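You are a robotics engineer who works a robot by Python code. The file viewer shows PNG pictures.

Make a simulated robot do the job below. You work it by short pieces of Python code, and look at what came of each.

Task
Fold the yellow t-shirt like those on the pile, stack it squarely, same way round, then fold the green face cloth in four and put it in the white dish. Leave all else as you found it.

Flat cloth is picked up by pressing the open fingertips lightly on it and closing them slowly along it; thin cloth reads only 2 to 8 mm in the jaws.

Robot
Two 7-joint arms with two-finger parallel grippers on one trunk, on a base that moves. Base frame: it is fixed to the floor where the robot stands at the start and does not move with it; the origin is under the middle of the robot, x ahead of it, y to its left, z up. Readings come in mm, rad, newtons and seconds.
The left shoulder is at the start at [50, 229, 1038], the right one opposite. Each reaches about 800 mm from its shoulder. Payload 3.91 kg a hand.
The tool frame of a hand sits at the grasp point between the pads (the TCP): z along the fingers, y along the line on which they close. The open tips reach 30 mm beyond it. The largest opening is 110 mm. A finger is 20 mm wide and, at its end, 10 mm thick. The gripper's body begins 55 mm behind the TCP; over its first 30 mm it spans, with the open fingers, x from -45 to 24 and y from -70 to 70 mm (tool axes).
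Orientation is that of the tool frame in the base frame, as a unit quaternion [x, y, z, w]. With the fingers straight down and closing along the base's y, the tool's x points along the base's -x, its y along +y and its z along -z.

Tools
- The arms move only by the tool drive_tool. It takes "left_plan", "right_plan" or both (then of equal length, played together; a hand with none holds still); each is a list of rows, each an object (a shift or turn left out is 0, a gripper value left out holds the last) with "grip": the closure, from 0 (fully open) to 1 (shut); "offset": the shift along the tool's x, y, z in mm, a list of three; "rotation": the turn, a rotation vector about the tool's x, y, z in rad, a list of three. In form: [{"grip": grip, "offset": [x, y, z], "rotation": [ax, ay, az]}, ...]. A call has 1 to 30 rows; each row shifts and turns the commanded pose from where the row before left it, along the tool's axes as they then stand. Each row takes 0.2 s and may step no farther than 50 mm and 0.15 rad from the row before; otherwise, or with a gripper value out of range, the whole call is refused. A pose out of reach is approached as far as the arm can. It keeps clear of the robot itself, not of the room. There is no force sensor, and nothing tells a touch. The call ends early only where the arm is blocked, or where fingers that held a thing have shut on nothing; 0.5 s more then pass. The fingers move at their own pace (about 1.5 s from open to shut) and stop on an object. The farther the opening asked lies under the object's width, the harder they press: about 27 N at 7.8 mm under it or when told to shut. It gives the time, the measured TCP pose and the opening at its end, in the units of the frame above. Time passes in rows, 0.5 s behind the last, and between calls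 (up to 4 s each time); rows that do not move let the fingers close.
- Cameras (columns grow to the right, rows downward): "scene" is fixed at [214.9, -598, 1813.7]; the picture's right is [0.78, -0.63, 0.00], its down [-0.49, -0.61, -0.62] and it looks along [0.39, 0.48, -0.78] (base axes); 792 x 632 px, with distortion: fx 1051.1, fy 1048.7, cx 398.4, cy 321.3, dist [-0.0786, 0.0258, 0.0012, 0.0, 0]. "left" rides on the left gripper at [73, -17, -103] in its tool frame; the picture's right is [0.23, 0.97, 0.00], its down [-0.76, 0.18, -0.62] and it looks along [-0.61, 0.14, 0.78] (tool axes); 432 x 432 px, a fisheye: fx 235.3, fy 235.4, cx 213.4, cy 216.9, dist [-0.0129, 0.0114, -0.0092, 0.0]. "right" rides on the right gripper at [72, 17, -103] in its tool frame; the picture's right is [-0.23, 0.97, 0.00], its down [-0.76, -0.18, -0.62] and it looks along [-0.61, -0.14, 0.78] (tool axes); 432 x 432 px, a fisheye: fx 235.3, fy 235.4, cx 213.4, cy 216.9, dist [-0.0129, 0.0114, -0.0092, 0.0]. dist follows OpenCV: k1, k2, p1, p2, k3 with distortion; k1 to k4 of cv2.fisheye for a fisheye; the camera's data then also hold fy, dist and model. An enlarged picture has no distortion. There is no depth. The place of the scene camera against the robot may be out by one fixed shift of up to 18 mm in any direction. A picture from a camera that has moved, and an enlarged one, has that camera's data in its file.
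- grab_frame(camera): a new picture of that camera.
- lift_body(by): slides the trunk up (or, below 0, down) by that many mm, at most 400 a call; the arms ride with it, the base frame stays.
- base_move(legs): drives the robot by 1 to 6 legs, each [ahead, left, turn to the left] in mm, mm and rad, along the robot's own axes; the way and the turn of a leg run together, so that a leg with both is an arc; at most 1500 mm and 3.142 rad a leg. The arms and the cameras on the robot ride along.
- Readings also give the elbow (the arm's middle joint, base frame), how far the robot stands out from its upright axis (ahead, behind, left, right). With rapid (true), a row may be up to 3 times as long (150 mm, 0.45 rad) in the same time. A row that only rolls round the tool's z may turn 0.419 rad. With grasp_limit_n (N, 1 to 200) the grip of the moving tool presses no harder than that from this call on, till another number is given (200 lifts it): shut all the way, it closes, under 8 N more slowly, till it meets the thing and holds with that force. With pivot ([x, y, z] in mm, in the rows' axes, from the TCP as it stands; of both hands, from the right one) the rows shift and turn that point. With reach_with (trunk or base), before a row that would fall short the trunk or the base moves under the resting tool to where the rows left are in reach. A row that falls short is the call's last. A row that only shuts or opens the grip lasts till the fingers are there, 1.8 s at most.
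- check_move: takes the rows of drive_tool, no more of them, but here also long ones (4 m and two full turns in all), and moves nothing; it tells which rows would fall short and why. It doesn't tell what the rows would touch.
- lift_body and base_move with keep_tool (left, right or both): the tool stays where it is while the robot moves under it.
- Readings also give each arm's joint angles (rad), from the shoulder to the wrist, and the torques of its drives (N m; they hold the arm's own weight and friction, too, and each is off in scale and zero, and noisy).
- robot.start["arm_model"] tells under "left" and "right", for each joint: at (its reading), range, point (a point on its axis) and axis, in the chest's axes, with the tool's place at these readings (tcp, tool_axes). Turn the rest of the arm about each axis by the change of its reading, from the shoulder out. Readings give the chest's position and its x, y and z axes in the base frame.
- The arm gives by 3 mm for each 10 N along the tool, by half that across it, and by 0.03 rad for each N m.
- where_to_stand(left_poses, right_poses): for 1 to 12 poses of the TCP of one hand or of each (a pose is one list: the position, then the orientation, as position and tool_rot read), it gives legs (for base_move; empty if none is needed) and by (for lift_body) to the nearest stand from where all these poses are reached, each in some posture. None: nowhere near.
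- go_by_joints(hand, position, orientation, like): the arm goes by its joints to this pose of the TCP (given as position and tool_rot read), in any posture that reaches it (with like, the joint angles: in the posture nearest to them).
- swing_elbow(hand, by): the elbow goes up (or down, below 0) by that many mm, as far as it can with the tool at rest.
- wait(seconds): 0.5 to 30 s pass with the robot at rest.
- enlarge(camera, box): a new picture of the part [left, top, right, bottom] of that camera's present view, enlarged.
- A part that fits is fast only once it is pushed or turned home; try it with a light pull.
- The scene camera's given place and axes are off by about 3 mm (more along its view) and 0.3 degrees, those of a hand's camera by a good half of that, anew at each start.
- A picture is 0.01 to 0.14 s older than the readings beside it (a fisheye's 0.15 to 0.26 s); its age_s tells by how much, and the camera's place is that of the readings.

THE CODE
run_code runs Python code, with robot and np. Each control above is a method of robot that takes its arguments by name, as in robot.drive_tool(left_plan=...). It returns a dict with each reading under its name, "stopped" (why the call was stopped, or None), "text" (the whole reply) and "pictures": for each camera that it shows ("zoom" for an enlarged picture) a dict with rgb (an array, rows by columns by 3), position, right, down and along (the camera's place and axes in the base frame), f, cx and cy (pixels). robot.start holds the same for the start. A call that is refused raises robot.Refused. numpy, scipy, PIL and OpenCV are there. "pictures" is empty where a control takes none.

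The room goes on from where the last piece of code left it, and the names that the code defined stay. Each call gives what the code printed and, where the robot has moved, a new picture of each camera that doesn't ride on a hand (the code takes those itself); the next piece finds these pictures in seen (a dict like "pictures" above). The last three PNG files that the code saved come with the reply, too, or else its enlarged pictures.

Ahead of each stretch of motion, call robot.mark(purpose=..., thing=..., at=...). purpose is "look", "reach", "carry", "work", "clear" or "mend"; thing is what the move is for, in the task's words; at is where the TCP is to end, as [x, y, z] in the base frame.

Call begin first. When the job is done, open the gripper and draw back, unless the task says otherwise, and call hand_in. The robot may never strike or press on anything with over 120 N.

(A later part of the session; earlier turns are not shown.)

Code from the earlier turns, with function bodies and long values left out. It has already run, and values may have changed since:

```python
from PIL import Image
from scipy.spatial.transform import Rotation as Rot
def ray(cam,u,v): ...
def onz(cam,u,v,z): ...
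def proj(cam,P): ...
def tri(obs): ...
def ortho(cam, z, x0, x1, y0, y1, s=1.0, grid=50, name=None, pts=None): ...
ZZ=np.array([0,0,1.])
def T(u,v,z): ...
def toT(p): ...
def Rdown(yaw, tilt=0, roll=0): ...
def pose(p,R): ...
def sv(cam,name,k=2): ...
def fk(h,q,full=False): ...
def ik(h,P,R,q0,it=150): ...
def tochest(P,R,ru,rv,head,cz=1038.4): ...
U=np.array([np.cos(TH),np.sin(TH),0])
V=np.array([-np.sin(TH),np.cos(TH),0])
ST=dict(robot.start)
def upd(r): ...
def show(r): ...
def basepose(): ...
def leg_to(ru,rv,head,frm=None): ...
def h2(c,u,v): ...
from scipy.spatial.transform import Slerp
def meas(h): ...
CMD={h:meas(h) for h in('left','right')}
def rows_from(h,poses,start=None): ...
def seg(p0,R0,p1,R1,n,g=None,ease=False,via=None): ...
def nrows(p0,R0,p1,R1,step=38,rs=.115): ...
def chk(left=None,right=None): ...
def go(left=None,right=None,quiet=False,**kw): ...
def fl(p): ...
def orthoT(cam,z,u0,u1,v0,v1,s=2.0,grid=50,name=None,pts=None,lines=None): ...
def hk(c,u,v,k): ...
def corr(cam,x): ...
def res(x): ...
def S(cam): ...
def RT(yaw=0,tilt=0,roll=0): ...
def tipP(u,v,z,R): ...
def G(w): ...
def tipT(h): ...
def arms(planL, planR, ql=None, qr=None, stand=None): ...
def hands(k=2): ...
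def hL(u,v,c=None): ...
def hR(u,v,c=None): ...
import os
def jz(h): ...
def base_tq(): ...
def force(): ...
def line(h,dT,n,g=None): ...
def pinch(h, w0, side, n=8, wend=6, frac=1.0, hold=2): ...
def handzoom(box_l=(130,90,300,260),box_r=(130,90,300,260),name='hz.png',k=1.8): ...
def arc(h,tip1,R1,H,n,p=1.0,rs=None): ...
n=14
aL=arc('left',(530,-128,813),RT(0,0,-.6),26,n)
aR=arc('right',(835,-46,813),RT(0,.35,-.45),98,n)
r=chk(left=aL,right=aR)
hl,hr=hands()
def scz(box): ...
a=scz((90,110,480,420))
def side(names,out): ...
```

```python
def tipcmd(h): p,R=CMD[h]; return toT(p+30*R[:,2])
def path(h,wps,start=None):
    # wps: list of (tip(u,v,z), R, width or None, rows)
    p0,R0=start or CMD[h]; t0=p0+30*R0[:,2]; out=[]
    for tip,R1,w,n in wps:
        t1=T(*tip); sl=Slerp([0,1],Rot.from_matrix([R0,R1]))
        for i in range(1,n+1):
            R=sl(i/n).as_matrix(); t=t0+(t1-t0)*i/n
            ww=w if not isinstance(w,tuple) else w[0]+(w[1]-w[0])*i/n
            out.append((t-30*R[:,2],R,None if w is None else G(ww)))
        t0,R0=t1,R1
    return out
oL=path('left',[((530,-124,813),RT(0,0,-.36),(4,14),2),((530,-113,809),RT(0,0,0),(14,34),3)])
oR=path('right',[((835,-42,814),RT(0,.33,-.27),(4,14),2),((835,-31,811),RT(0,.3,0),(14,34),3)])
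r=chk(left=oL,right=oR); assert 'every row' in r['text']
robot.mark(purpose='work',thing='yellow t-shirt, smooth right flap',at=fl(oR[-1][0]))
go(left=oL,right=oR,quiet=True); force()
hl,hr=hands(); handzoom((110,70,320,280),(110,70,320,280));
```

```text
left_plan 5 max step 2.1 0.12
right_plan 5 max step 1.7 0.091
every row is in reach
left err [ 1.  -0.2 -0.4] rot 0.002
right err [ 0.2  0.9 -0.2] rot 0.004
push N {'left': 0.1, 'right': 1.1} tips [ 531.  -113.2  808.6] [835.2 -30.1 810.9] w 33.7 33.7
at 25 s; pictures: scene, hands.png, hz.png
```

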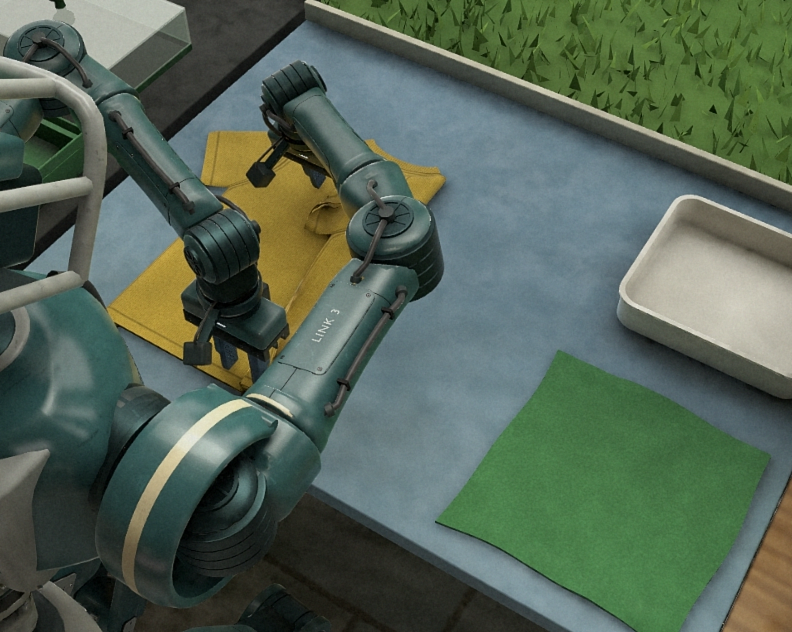

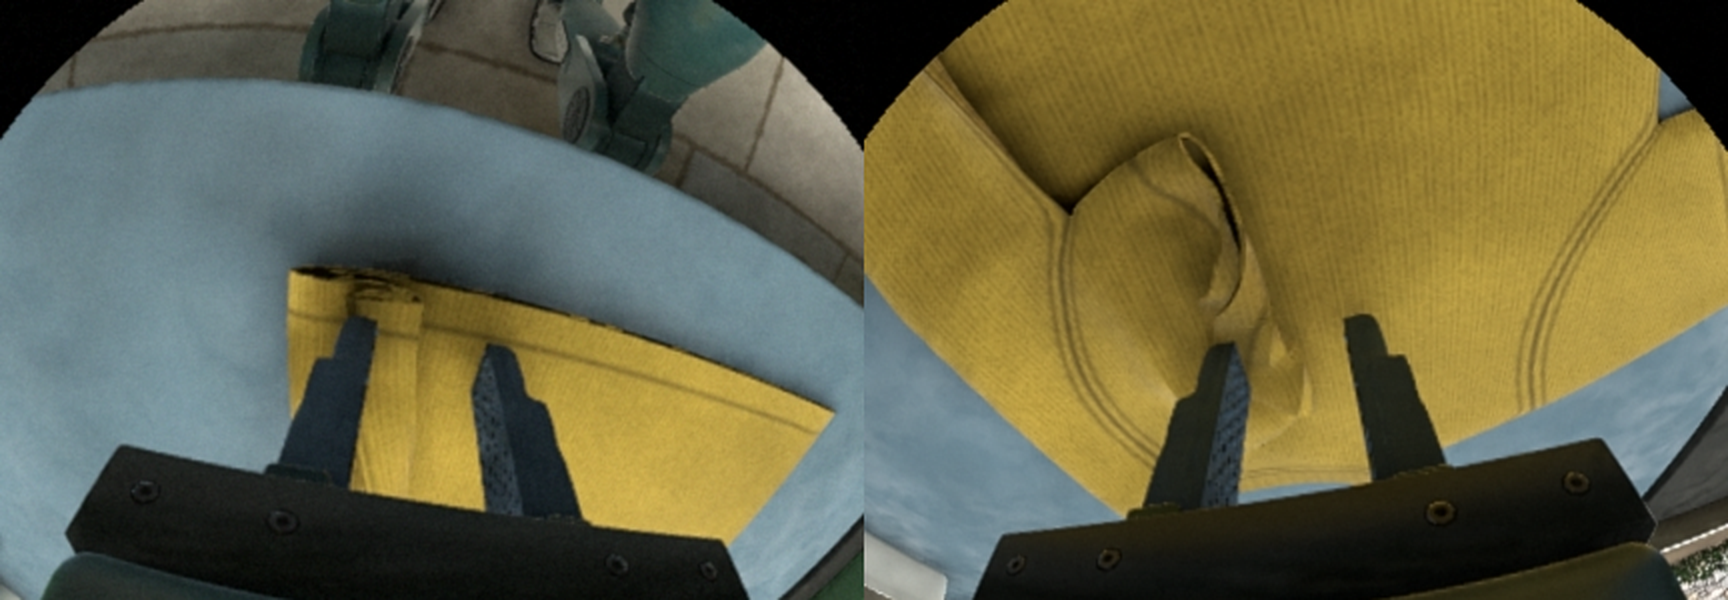

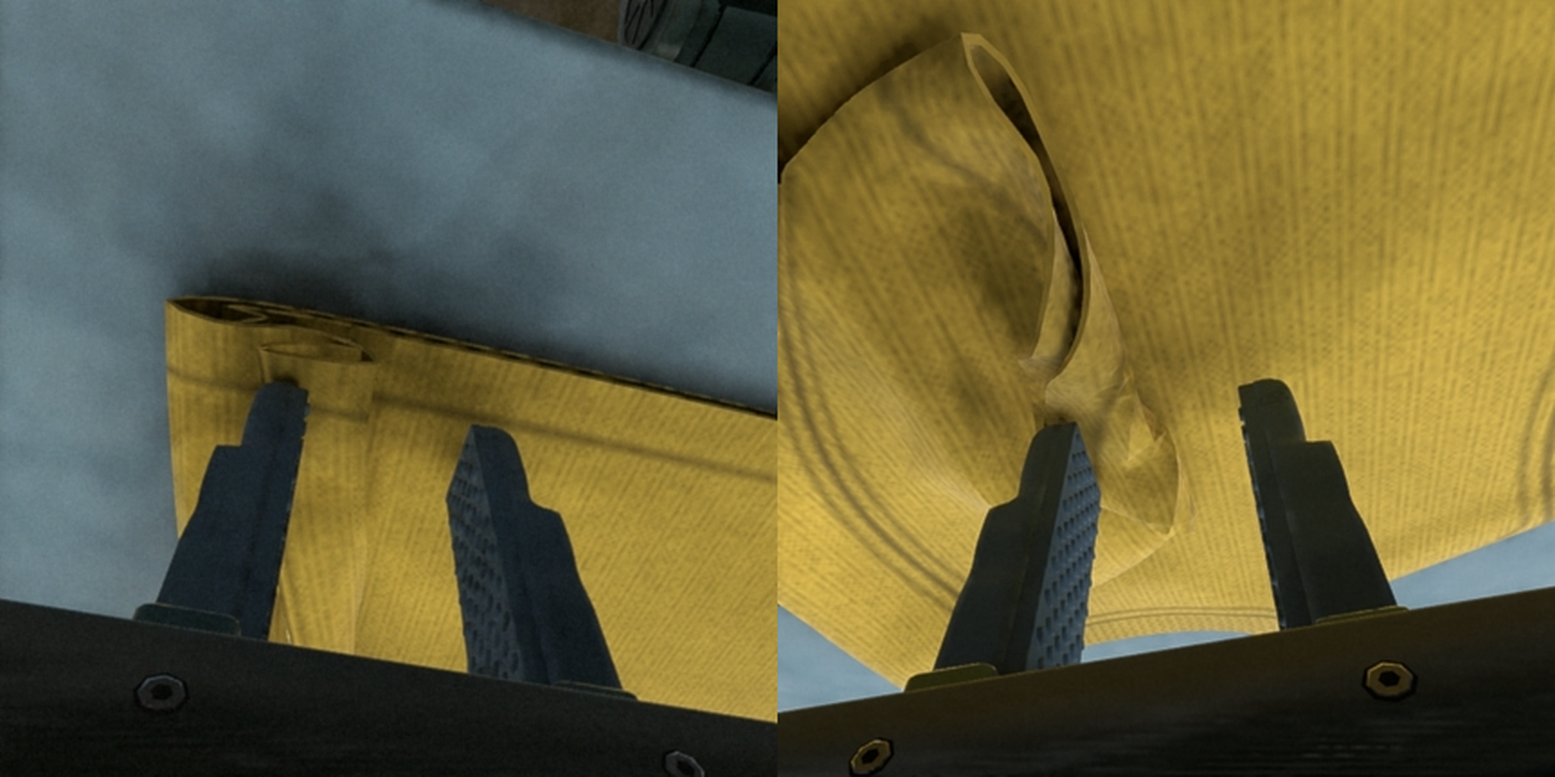

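```python
sL=path('left',[((530,-103,807),RT(),None,1),((530,-66,806.5),RT(),None,4)])
sR=path('right',[((835,-21,809.5),RT(0,.3,0),None,1),((835,16,809),RT(0,.32,0),None,4)])
r=chk(left=sL,right=sR); assert 'every row' in r['text']
go(left=sL,right=sR,quiet=True); force()
hl,hr=hands(); handzoom((90,60,320,290),(90,60,320,290));
```

```text
left_plan 5 max step 10.2 0.0
right_plan 5 max step 10.1 0.005
every row is in reach
left err [ 1.2 -0.9 -0.2] rot 0.003
right err [-0.6 -0.2  0.4] rot 0.004
push N {'left': 3.1, 'right': 0.6} tips [531.2 -66.9 806.3] [834.5  15.9 809.4] w 33.7 33.7
at 26 s; pictures: scene, hands.png, hz.png
```

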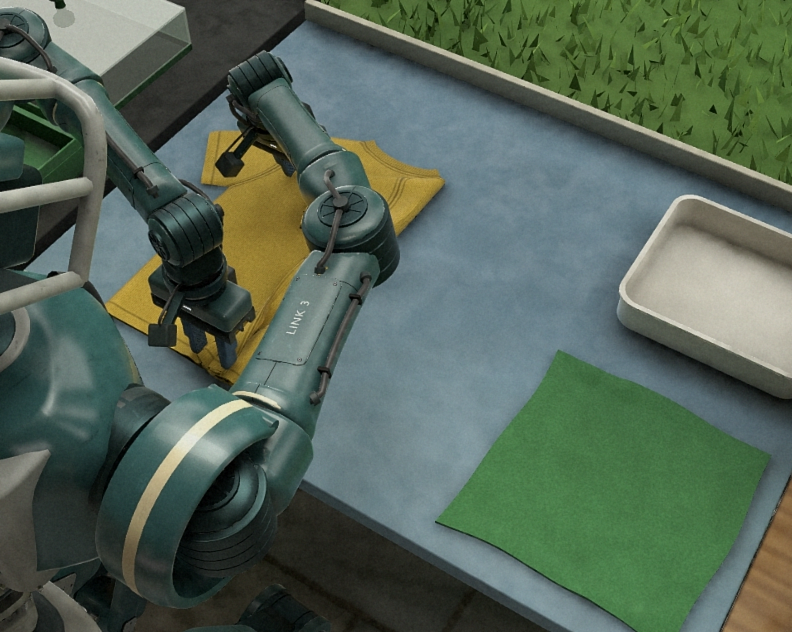

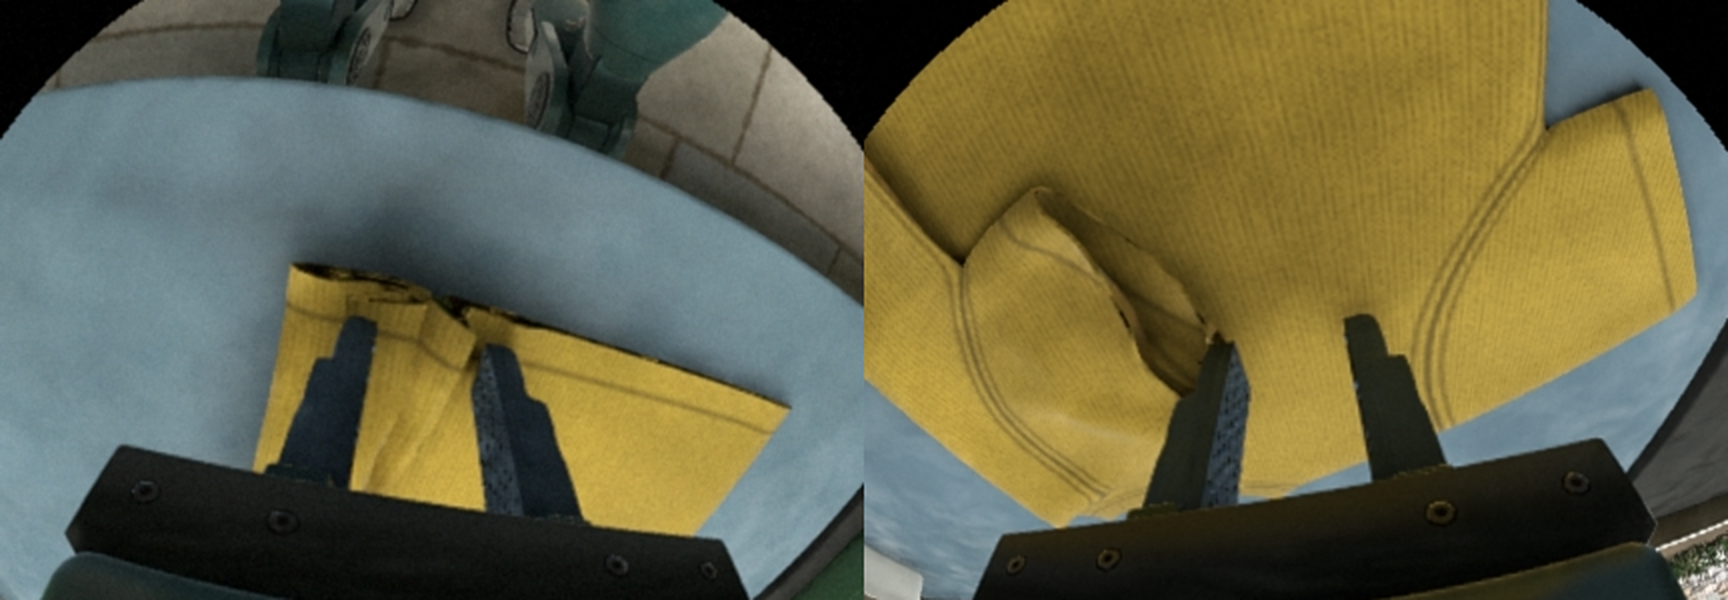

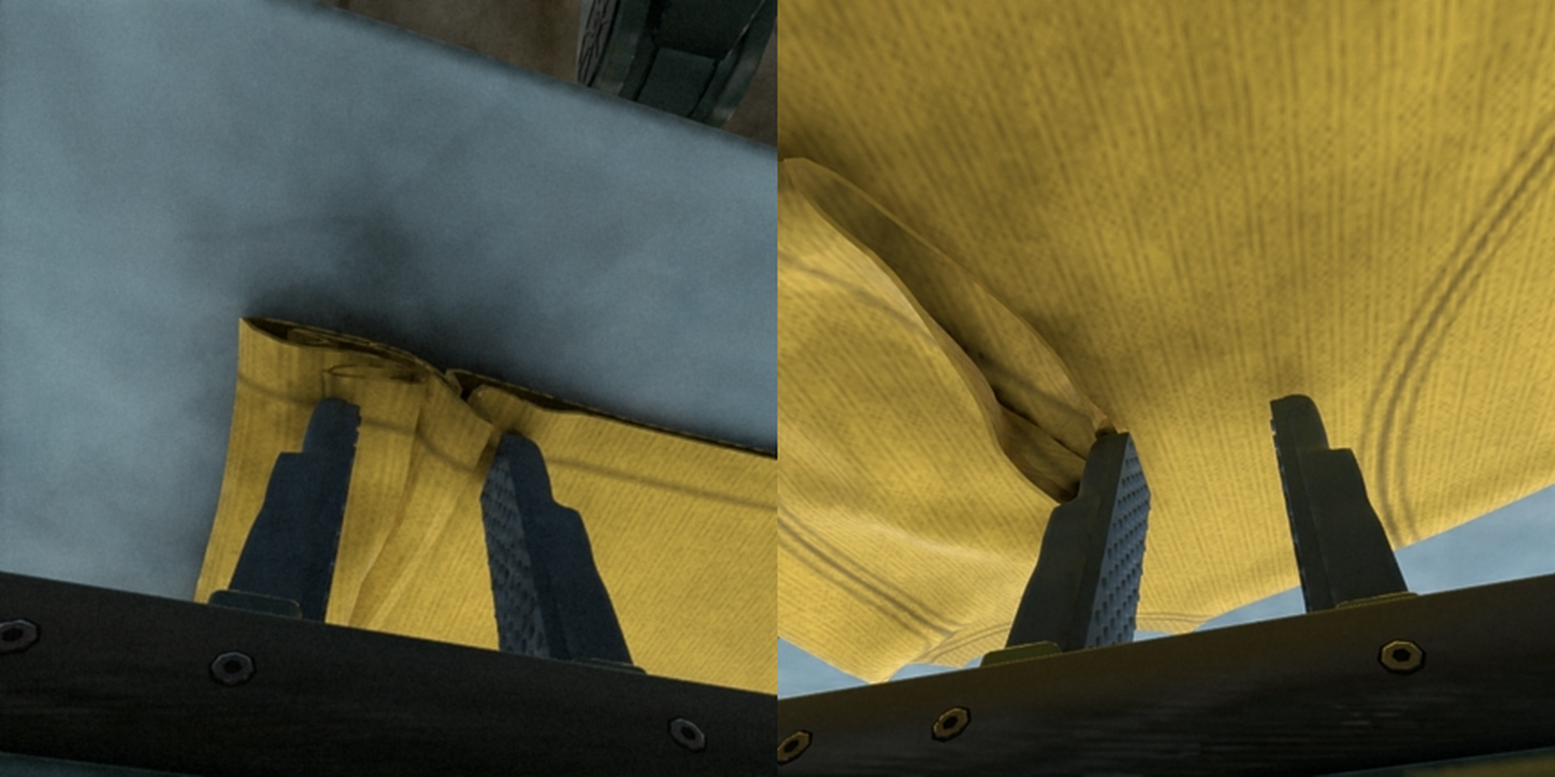

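```python
robot.mark(purpose='mend',thing='yellow t-shirt, wrinkle at the hem',at=fl(tipP(530,-116,806.5,RT())))
sL=path('left',[((530,-116,806.3),RT(),None,5),((530,-116,818),RT(),None,1)])
sR=path('right',[((830,14,835),RT(0,.3,0),None,2),((790,-10,900),RT(0,.15,0),None,4)])
r=chk(left=sL,right=sR); assert 'every row' in r['text']
go(left=sL,right=sR,quiet=True); force()
hl,hr=hands(); handzoom((90,60,320,290),(50,20,350,320));
orthoT(hl,806,490,690,-200,-40,s=4,grid=10,name='a.png'); orthoT(hr,806,620,960,-190,60,s=2.5,grid=20,name='b.png'); side(['a.png','b.png'],'o2.png')
```

```text
left_plan 6 max step 11.7 0.0
right_plan 6 max step 19.7 0.038
every row is in reach
left err [ 0.6  0.  -0.1] rot 0.004
right err [-0.5  0.3  0.8] rot 0.009
push N {'left': -0.3, 'right': 1.3} tips [ 530.6 -115.9  817.9] [789.7  -9.6 900.9] w 33.7 33.7
at 28 s; pictures: scene, hands.png, hz.png, o2.png
```

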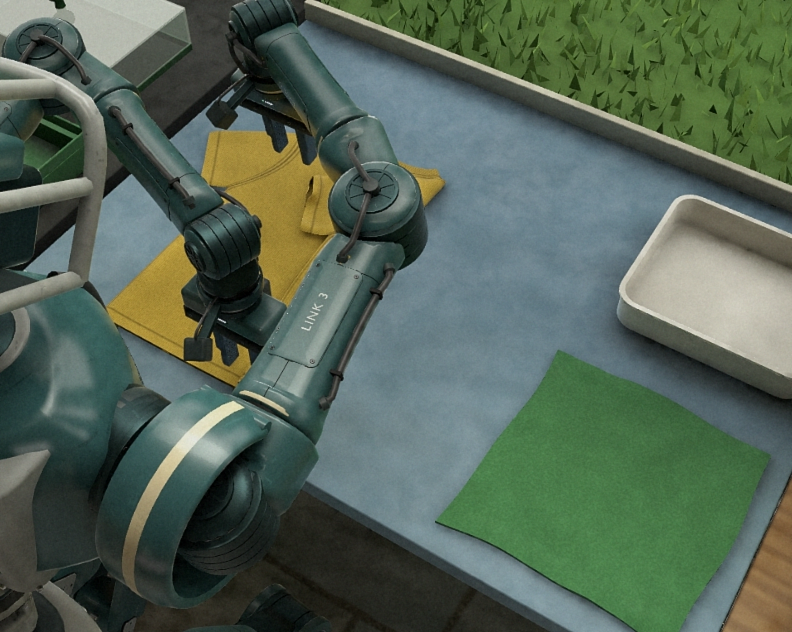

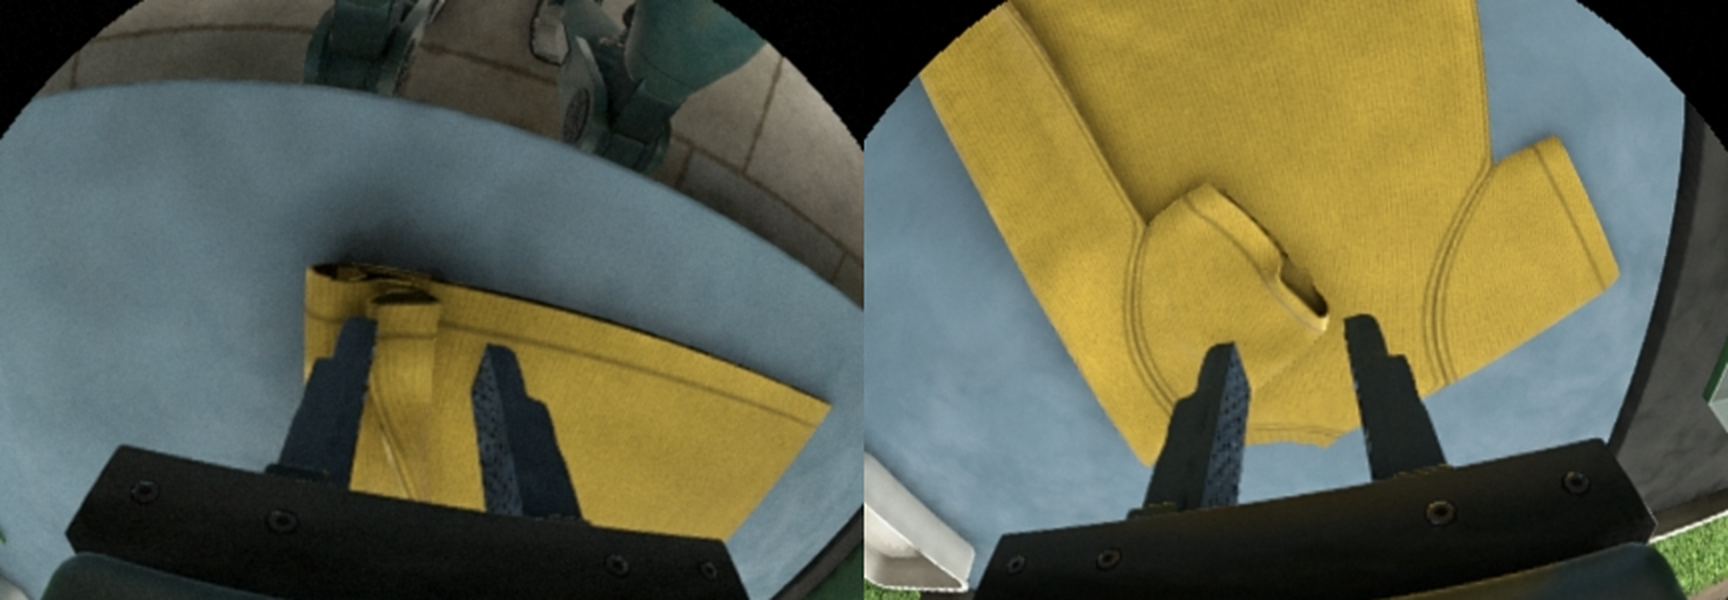

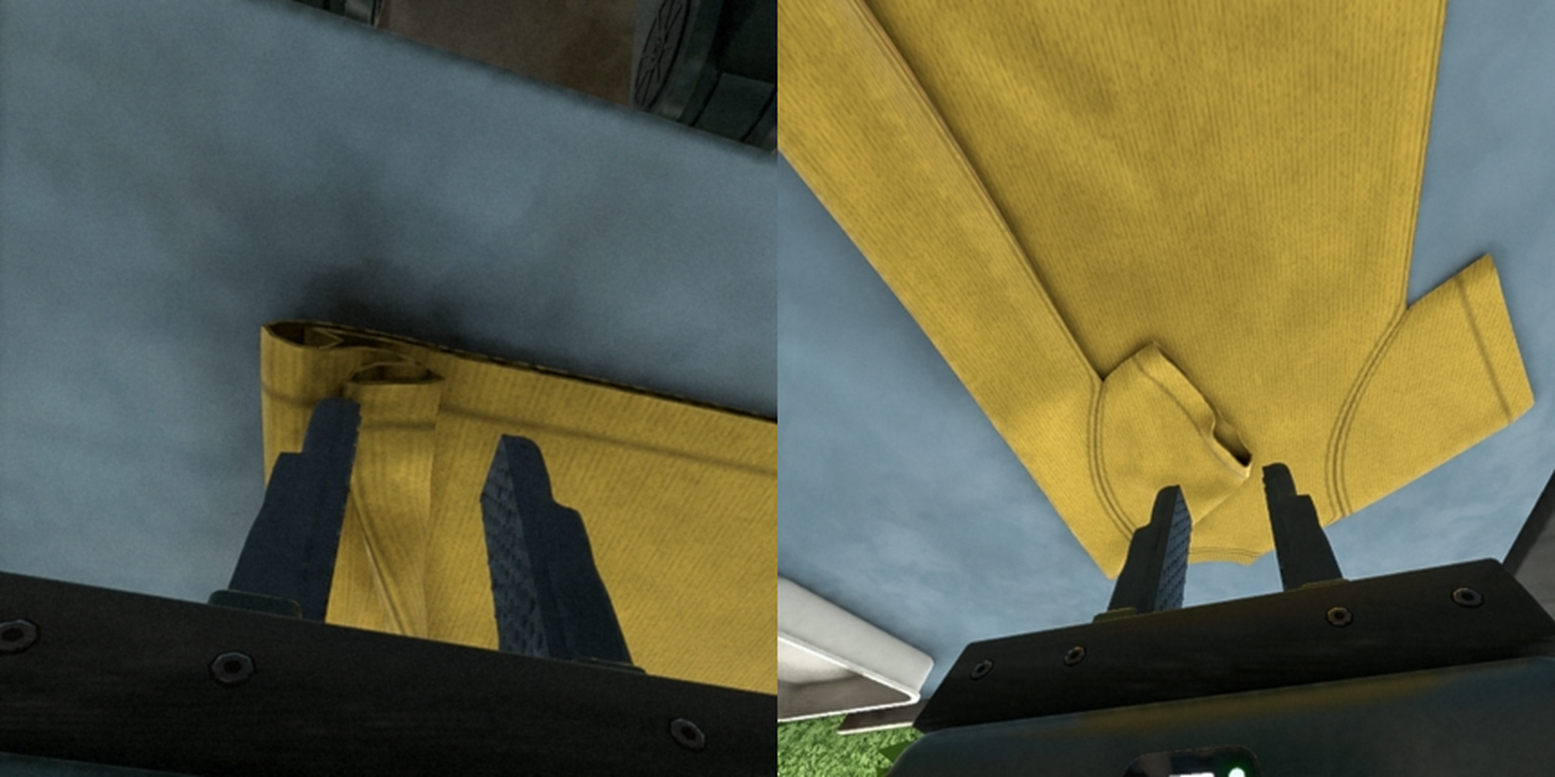

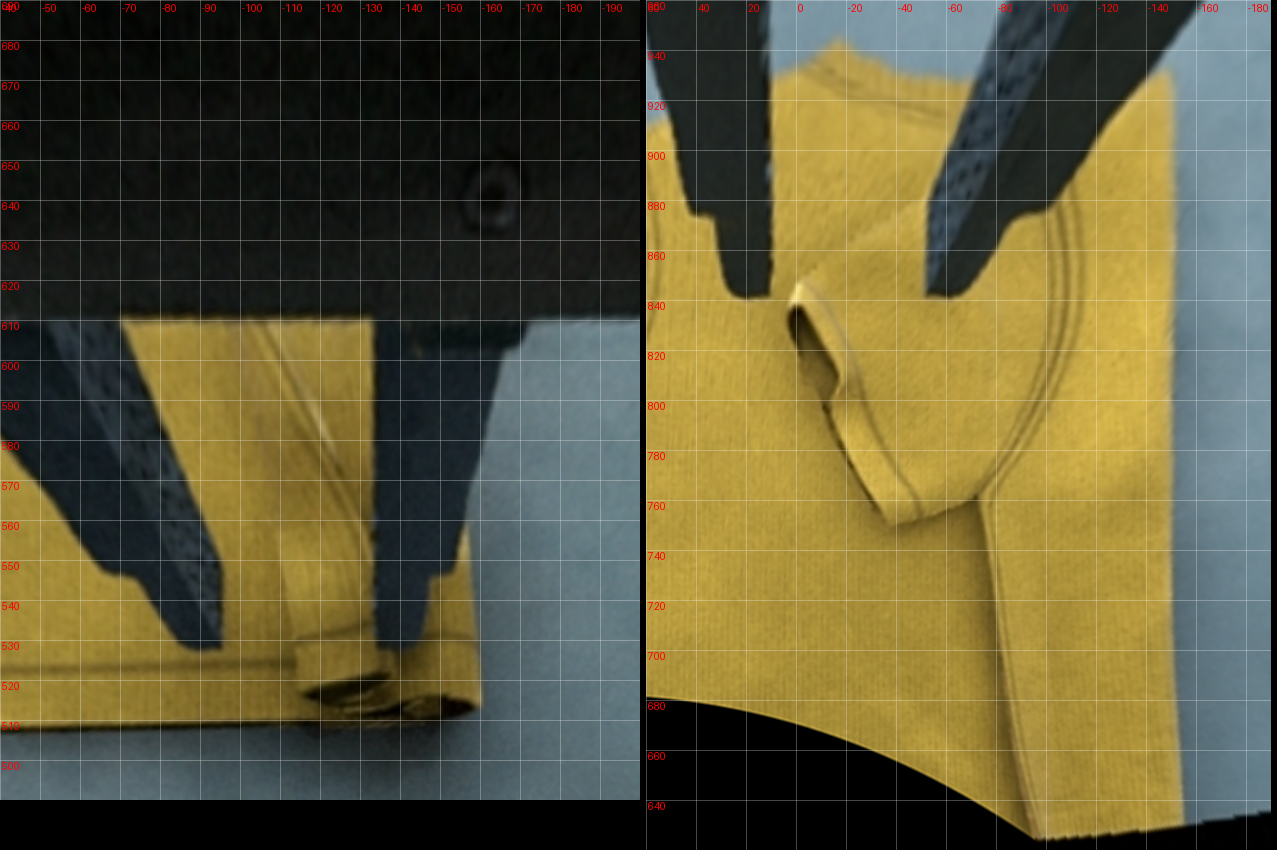

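```python
robot.mark(purpose='mend',thing='yellow t-shirt, dog-ear at the hem',at=fl(tipP(542,-78,810,RT())))
sL=path('left',[((542,-124,817),RT(),None,1),((542,-123,809.5),RT(),None,1),((542,-98,809.5),RT(),None,3)])
go(left=sL,quiet=True); force()
hl,hr=hands(); handzoom((90,60,320,290),(50,20,350,320));
```

```text
left err [ 1.1 -0.6 -0.3] rot 0.003
push N {'left': -1.6, 'right': 0.7} tips [543.2 -98.6 809.2] [790.1  -9.6 900.4] w 33.7 33.7
at 30 s; pictures: scene, hands.png, hz.png
```

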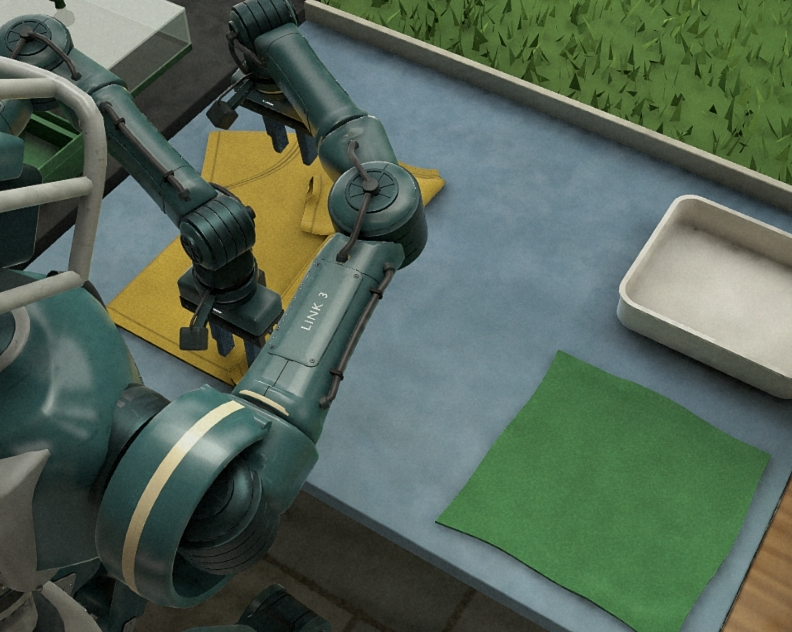

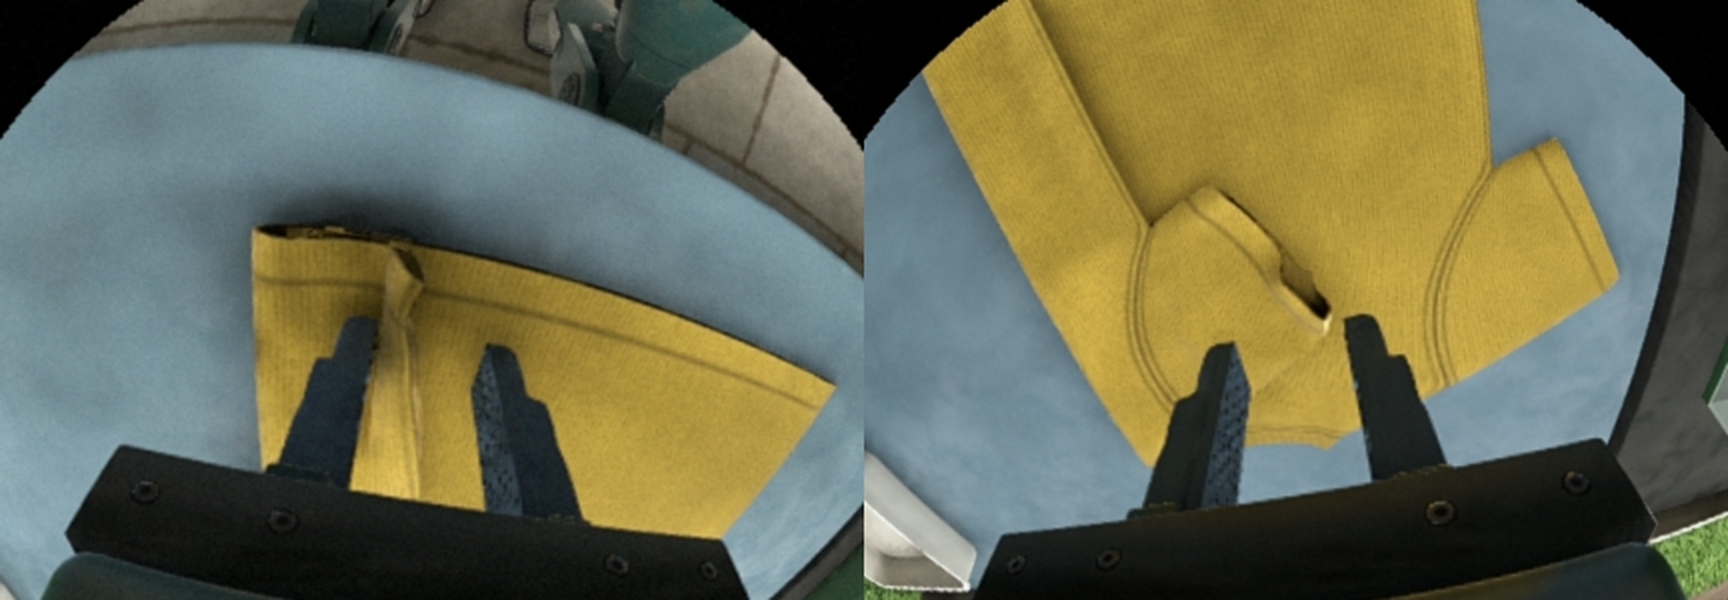

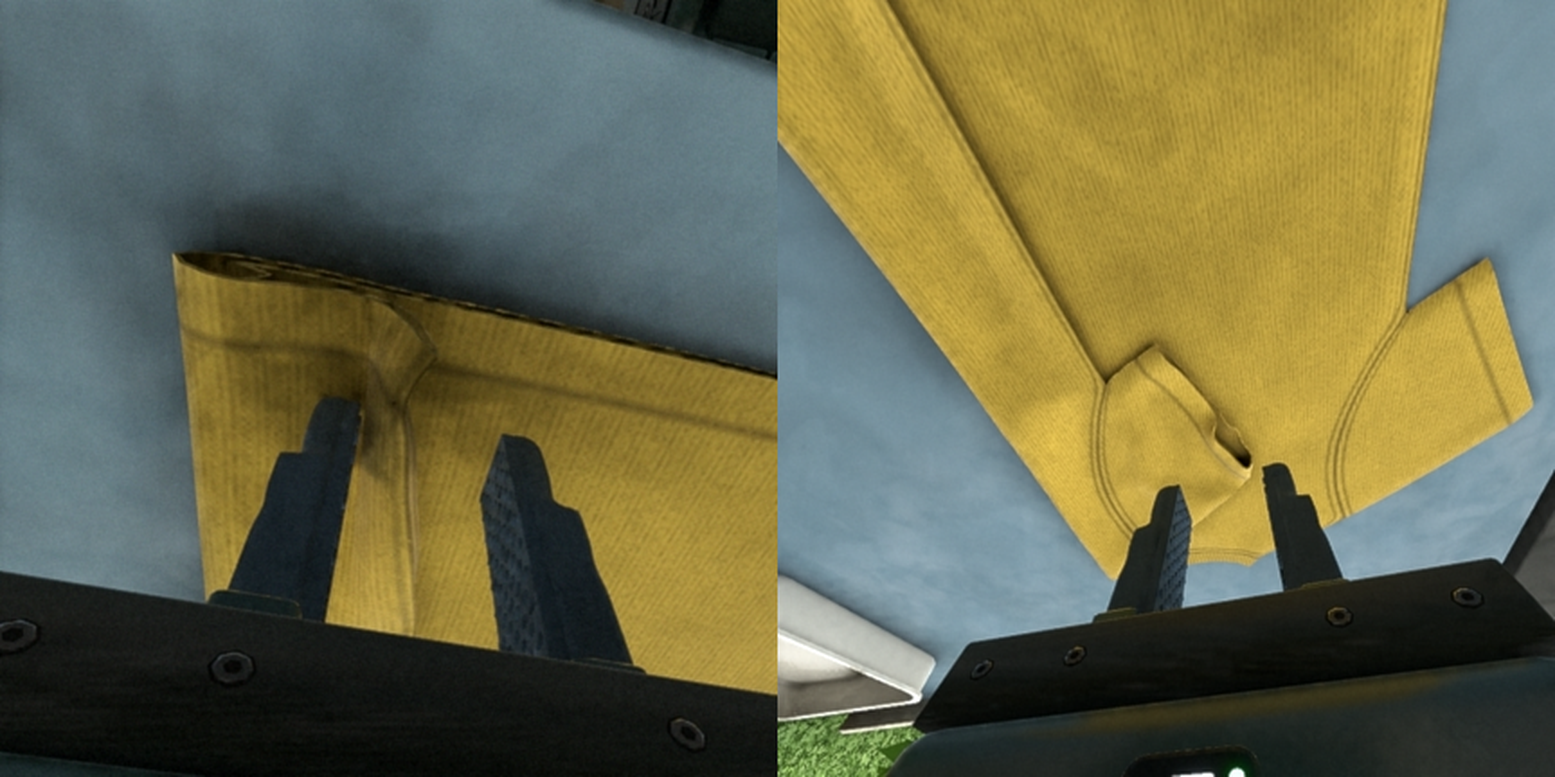

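```python
from scipy.interpolate import CubicSpline, PchipInterpolator
from scipy.spatial.transform import RotationSpline
def flow(h,wps,start=None):
    # wps: (row index, tip(u,v,z), R, width) ; smooth curve through them
    p0,R0=start or CMD[h]; ts=[0]+[w[0] for w in wps]
    tp=[toT(p0+30*R0[:,2])]+[w[1] for w in wps]; Rs=[R0]+[w[2] for w in wps]
    tp[0]=np.array([(p0+30*R0[:,2])@U,(p0+30*R0[:,2])@V,(p0+30*R0[:,2])[2]])
    cs=PchipInterpolator(ts,np.array(tp,float)); sl=Slerp(ts,Rot.from_matrix(Rs)); out=[]
    for i in range(1,ts[-1]+1):
        R=sl(i).as_matrix(); w=[x[3] for x in wps if x[0]>=i][0]
        out.append((T(*cs(i))-30*R[:,2],R,None if w is None else G(w)))
    return out
def stand_now():
    c=toT(ST['chest position']); return (c[0],c[1],basepose()[1],c[2])
YL=np.radians(31)
fL=flow('left',[(2,(542,-78,809.5),RT(),None),(4,(545,-45,845),RT(),None),(10,(640,140,890),RT(.25),26),(15,(800,180,860),RT(YL),26),(18,(826,172,816),RT(YL,0,-.05),26)])
fR=flow('right',[(4,(750,-90,905),RT(0,.1),None),(9,(620,-130,900),RT(),26),(15,(535,55,860),RT(),26),(18,(531,91,816),RT(0,0,-.05),26)])
r=chk(left=fL,right=fR); o,ql,qr=arms(fL,fR); print(o)
# end of the left fold
eL=path('left',[((832,26,920),RT(0,.2,.2),None,2),((832,-108,817),RT(-YL,.15,.45),None,2)],start=fL[-1][:2]); eR=path('right',[((531,26,850),RT(0,0,.3),None,2),((531,-26,813),RT(0,0,.6),None,2)],start=fR[-1][:2])
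chk(left=fL[2::3]+eL,right=fR[2::3]+eR); print(arms(eL,eR,ql,qr))
```

```text
left_plan 18 max step 42.2 0.058
right_plan 18 max step 45.3 0.02
every row is in reach
[(170, 0, 0), (185, 0, 0), (191, 0, 0), (191, 0, 0), (184, 0, 0), (182, 0, 0), (195, 0, 0), (221, 0, 0), (250, 0, 0), (261, 0, 0), (256, 0, 0), (254, 0, 0), (262, 0, 0), (256, 0, 0), (226, 0, 0), (205, 0, 0), (187, 0, 0), (175, 0, 0)]
left_plan 10 max step 120.9 0.302
right_plan 10 max step 112.2 0.175
every row is in reach
([(208, 0, 0), (217, 0, 0), (202, 0, 0), (177, 0, 0)], array([ 1.68224431, -0.2335033 , -1.91302755,  0.84186479,  1.43619431,
       -1.48085197,  0.59091014]), array([ 1.47763587,  0.56872612, -1.65487679,  2.30205886, -1.83365198,
        0.93316238, -1.36720251]))
at 30 s; pictures: scene
```

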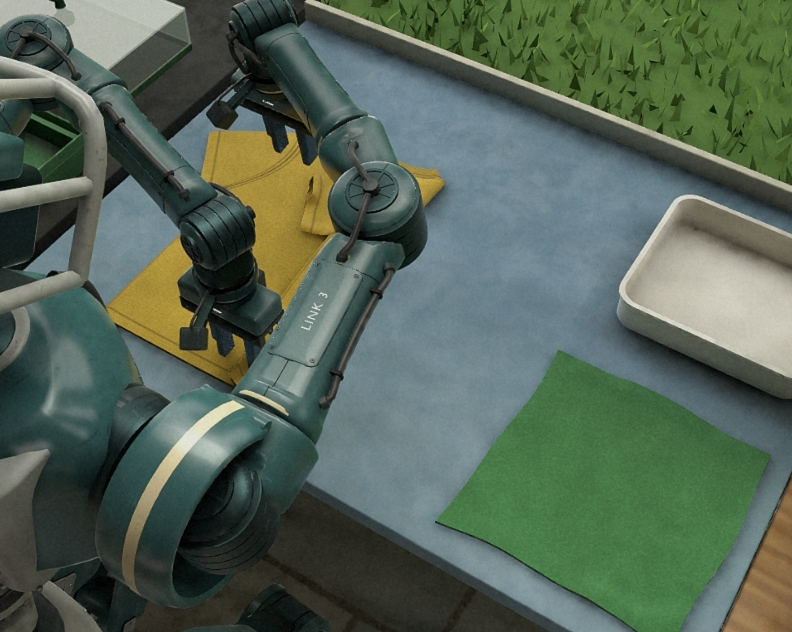

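```python
robot.mark(purpose='reach',thing='yellow t-shirt, left sleeve and hem corner',at=fl(fL[-1][0]))
go(left=fL,right=fR); base_tq()
hl,hr=hands()
orthoT(hl,801,740,900,90,230,s=4,grid=10,name='a.png'); orthoT(hr,801,480,640,0,140,s=4,grid=10,name='b.png'); side(['a.png','b.png'],'o2.png')
a=scz((90,110,480,420)); orthoT(a,803,490,970,-220,220,s=2,grid=20,name='o1.png');
```

```text
left err [0.5 0.  0.4] rot 0.006
right err [-0.1  0.3  0.7] rot 0.002
stopped None t 34.5
left T [825.7 173.3 846.4] w 25.5 q [1.662, 0.621, -1.744, 1.189, 1.707, -1.443, 1.105] elb [ 557.1  323.5 1059. ]
right T [530.9  92.8 846.7] w 25.5 q [1.716, -0.288, -1.682, 1.538, -1.414, 1.471, -1.342] elb [ 579.9 -192.4 1078. ]
base [256.0, 9.4, 0.324] chestT [ 241.8  -67.8 1038.2] out [630.0, 300.0, 460.0, 300.0]
at 35 s; pictures: scene, hands.png, o2.png, o1.png
```

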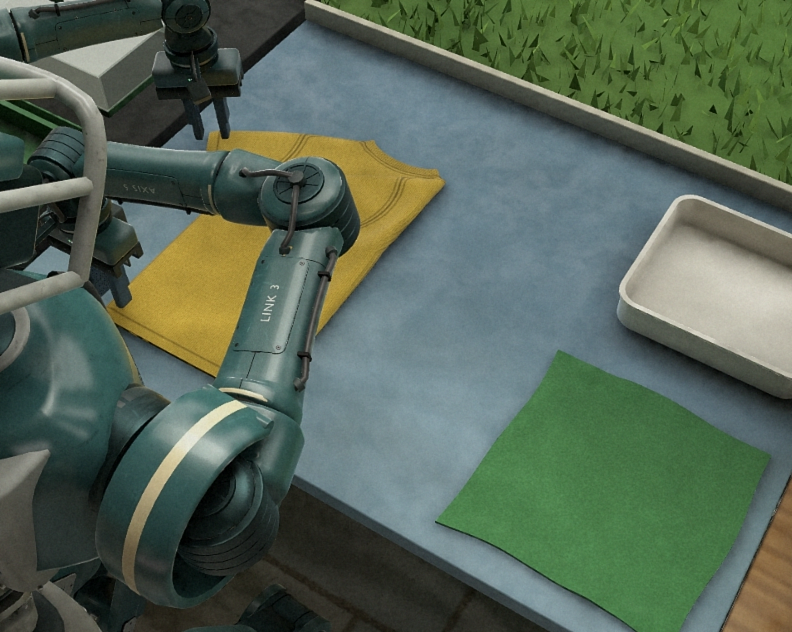

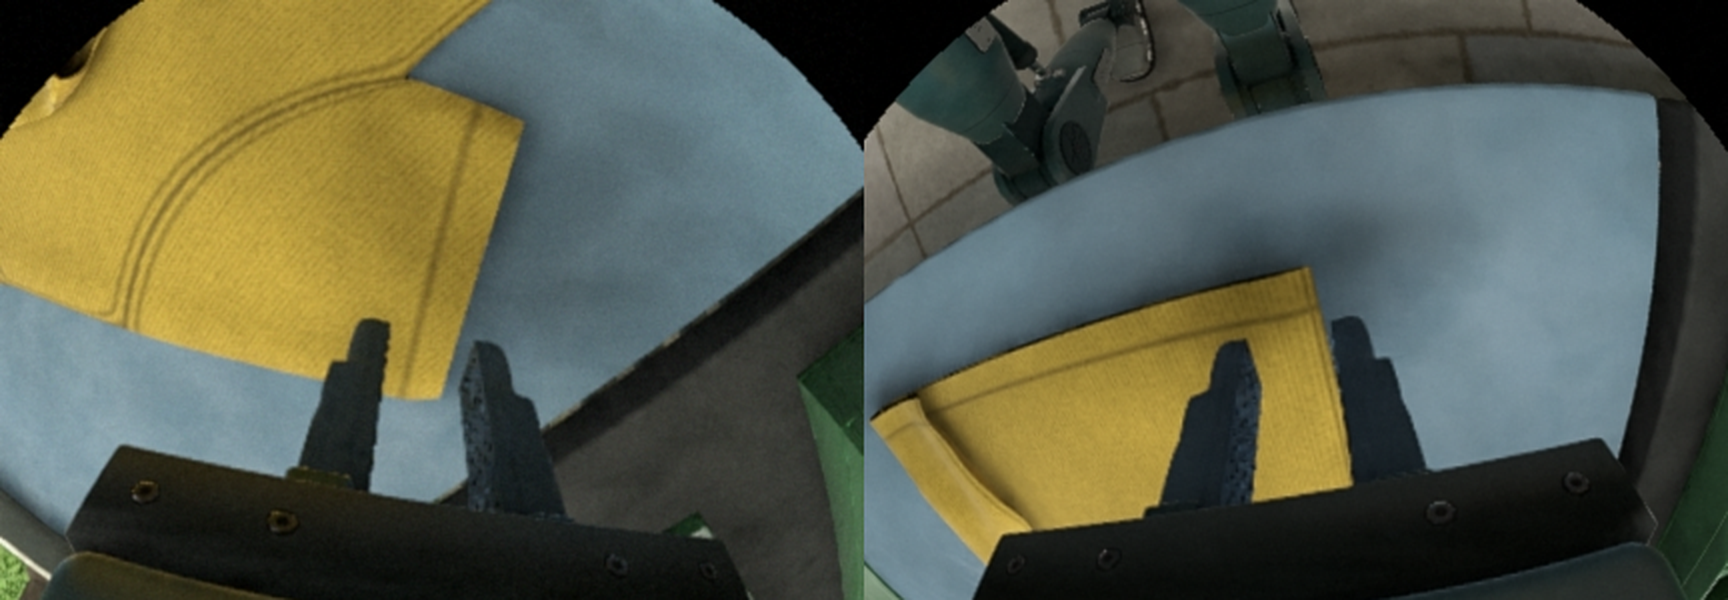

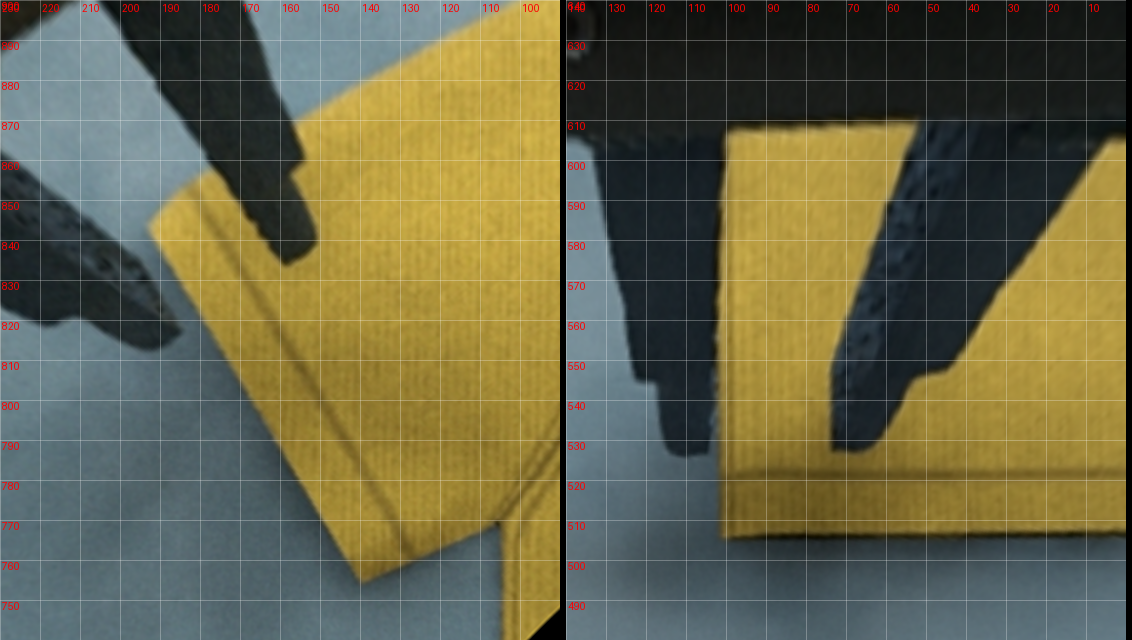

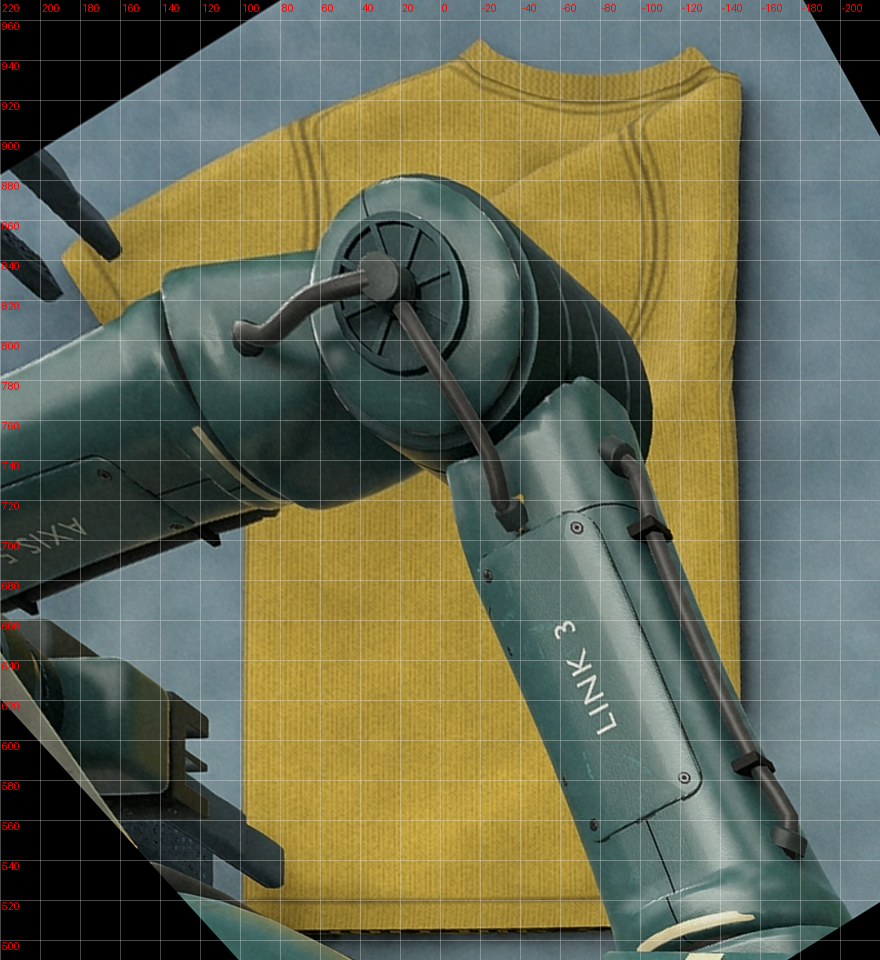

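```python
def pinch2(h,tip,R,w0,sgn,nd=3,n=5,wend=6,frac=1.0,hold=2):
    # go down to tip, then close; the finger on the tool's sgn*y side stays put
    out=path(h,[(tip,R,None,nd)]); p=out[-1][0]; out.append((p,R,None))
    side=sgn*R[:,1].copy(); side[2]=0; side/=np.linalg.norm(side)
    for i in range(1,n+1):
        w=w0+(wend-w0)*i/n; out.append((p+side*frac*(w0-w)/2,R,G(w)))
    return out+[(out[-1][0],R,1.0)]*hold
cL=pinch2('left',(826,172,797),RT(YL,0,-.05),26,-1); cR=pinch2('right',(530,92,796.5),RT(0,0,-.05),26,-1)
robot.mark(purpose='work',thing='yellow t-shirt, pinch left sleeve and hem corner',at=fl(cL[-1][0]))
go(left=cL,right=cR,quiet=True); force()
hl,hr=hands(); handzoom();
```

```text
left err [ 0.1 -0.1  1.2] rot 0.007
right err [0.3 0.2 4.9] rot 0.007
push N {'left': 1.9, 'right': 9.7} tips [831.4 163.4 798.2] [530.4  82.4 801.4] w 1.9 2.2
at 37 s; pictures: scene, hands.png, hz.png
```

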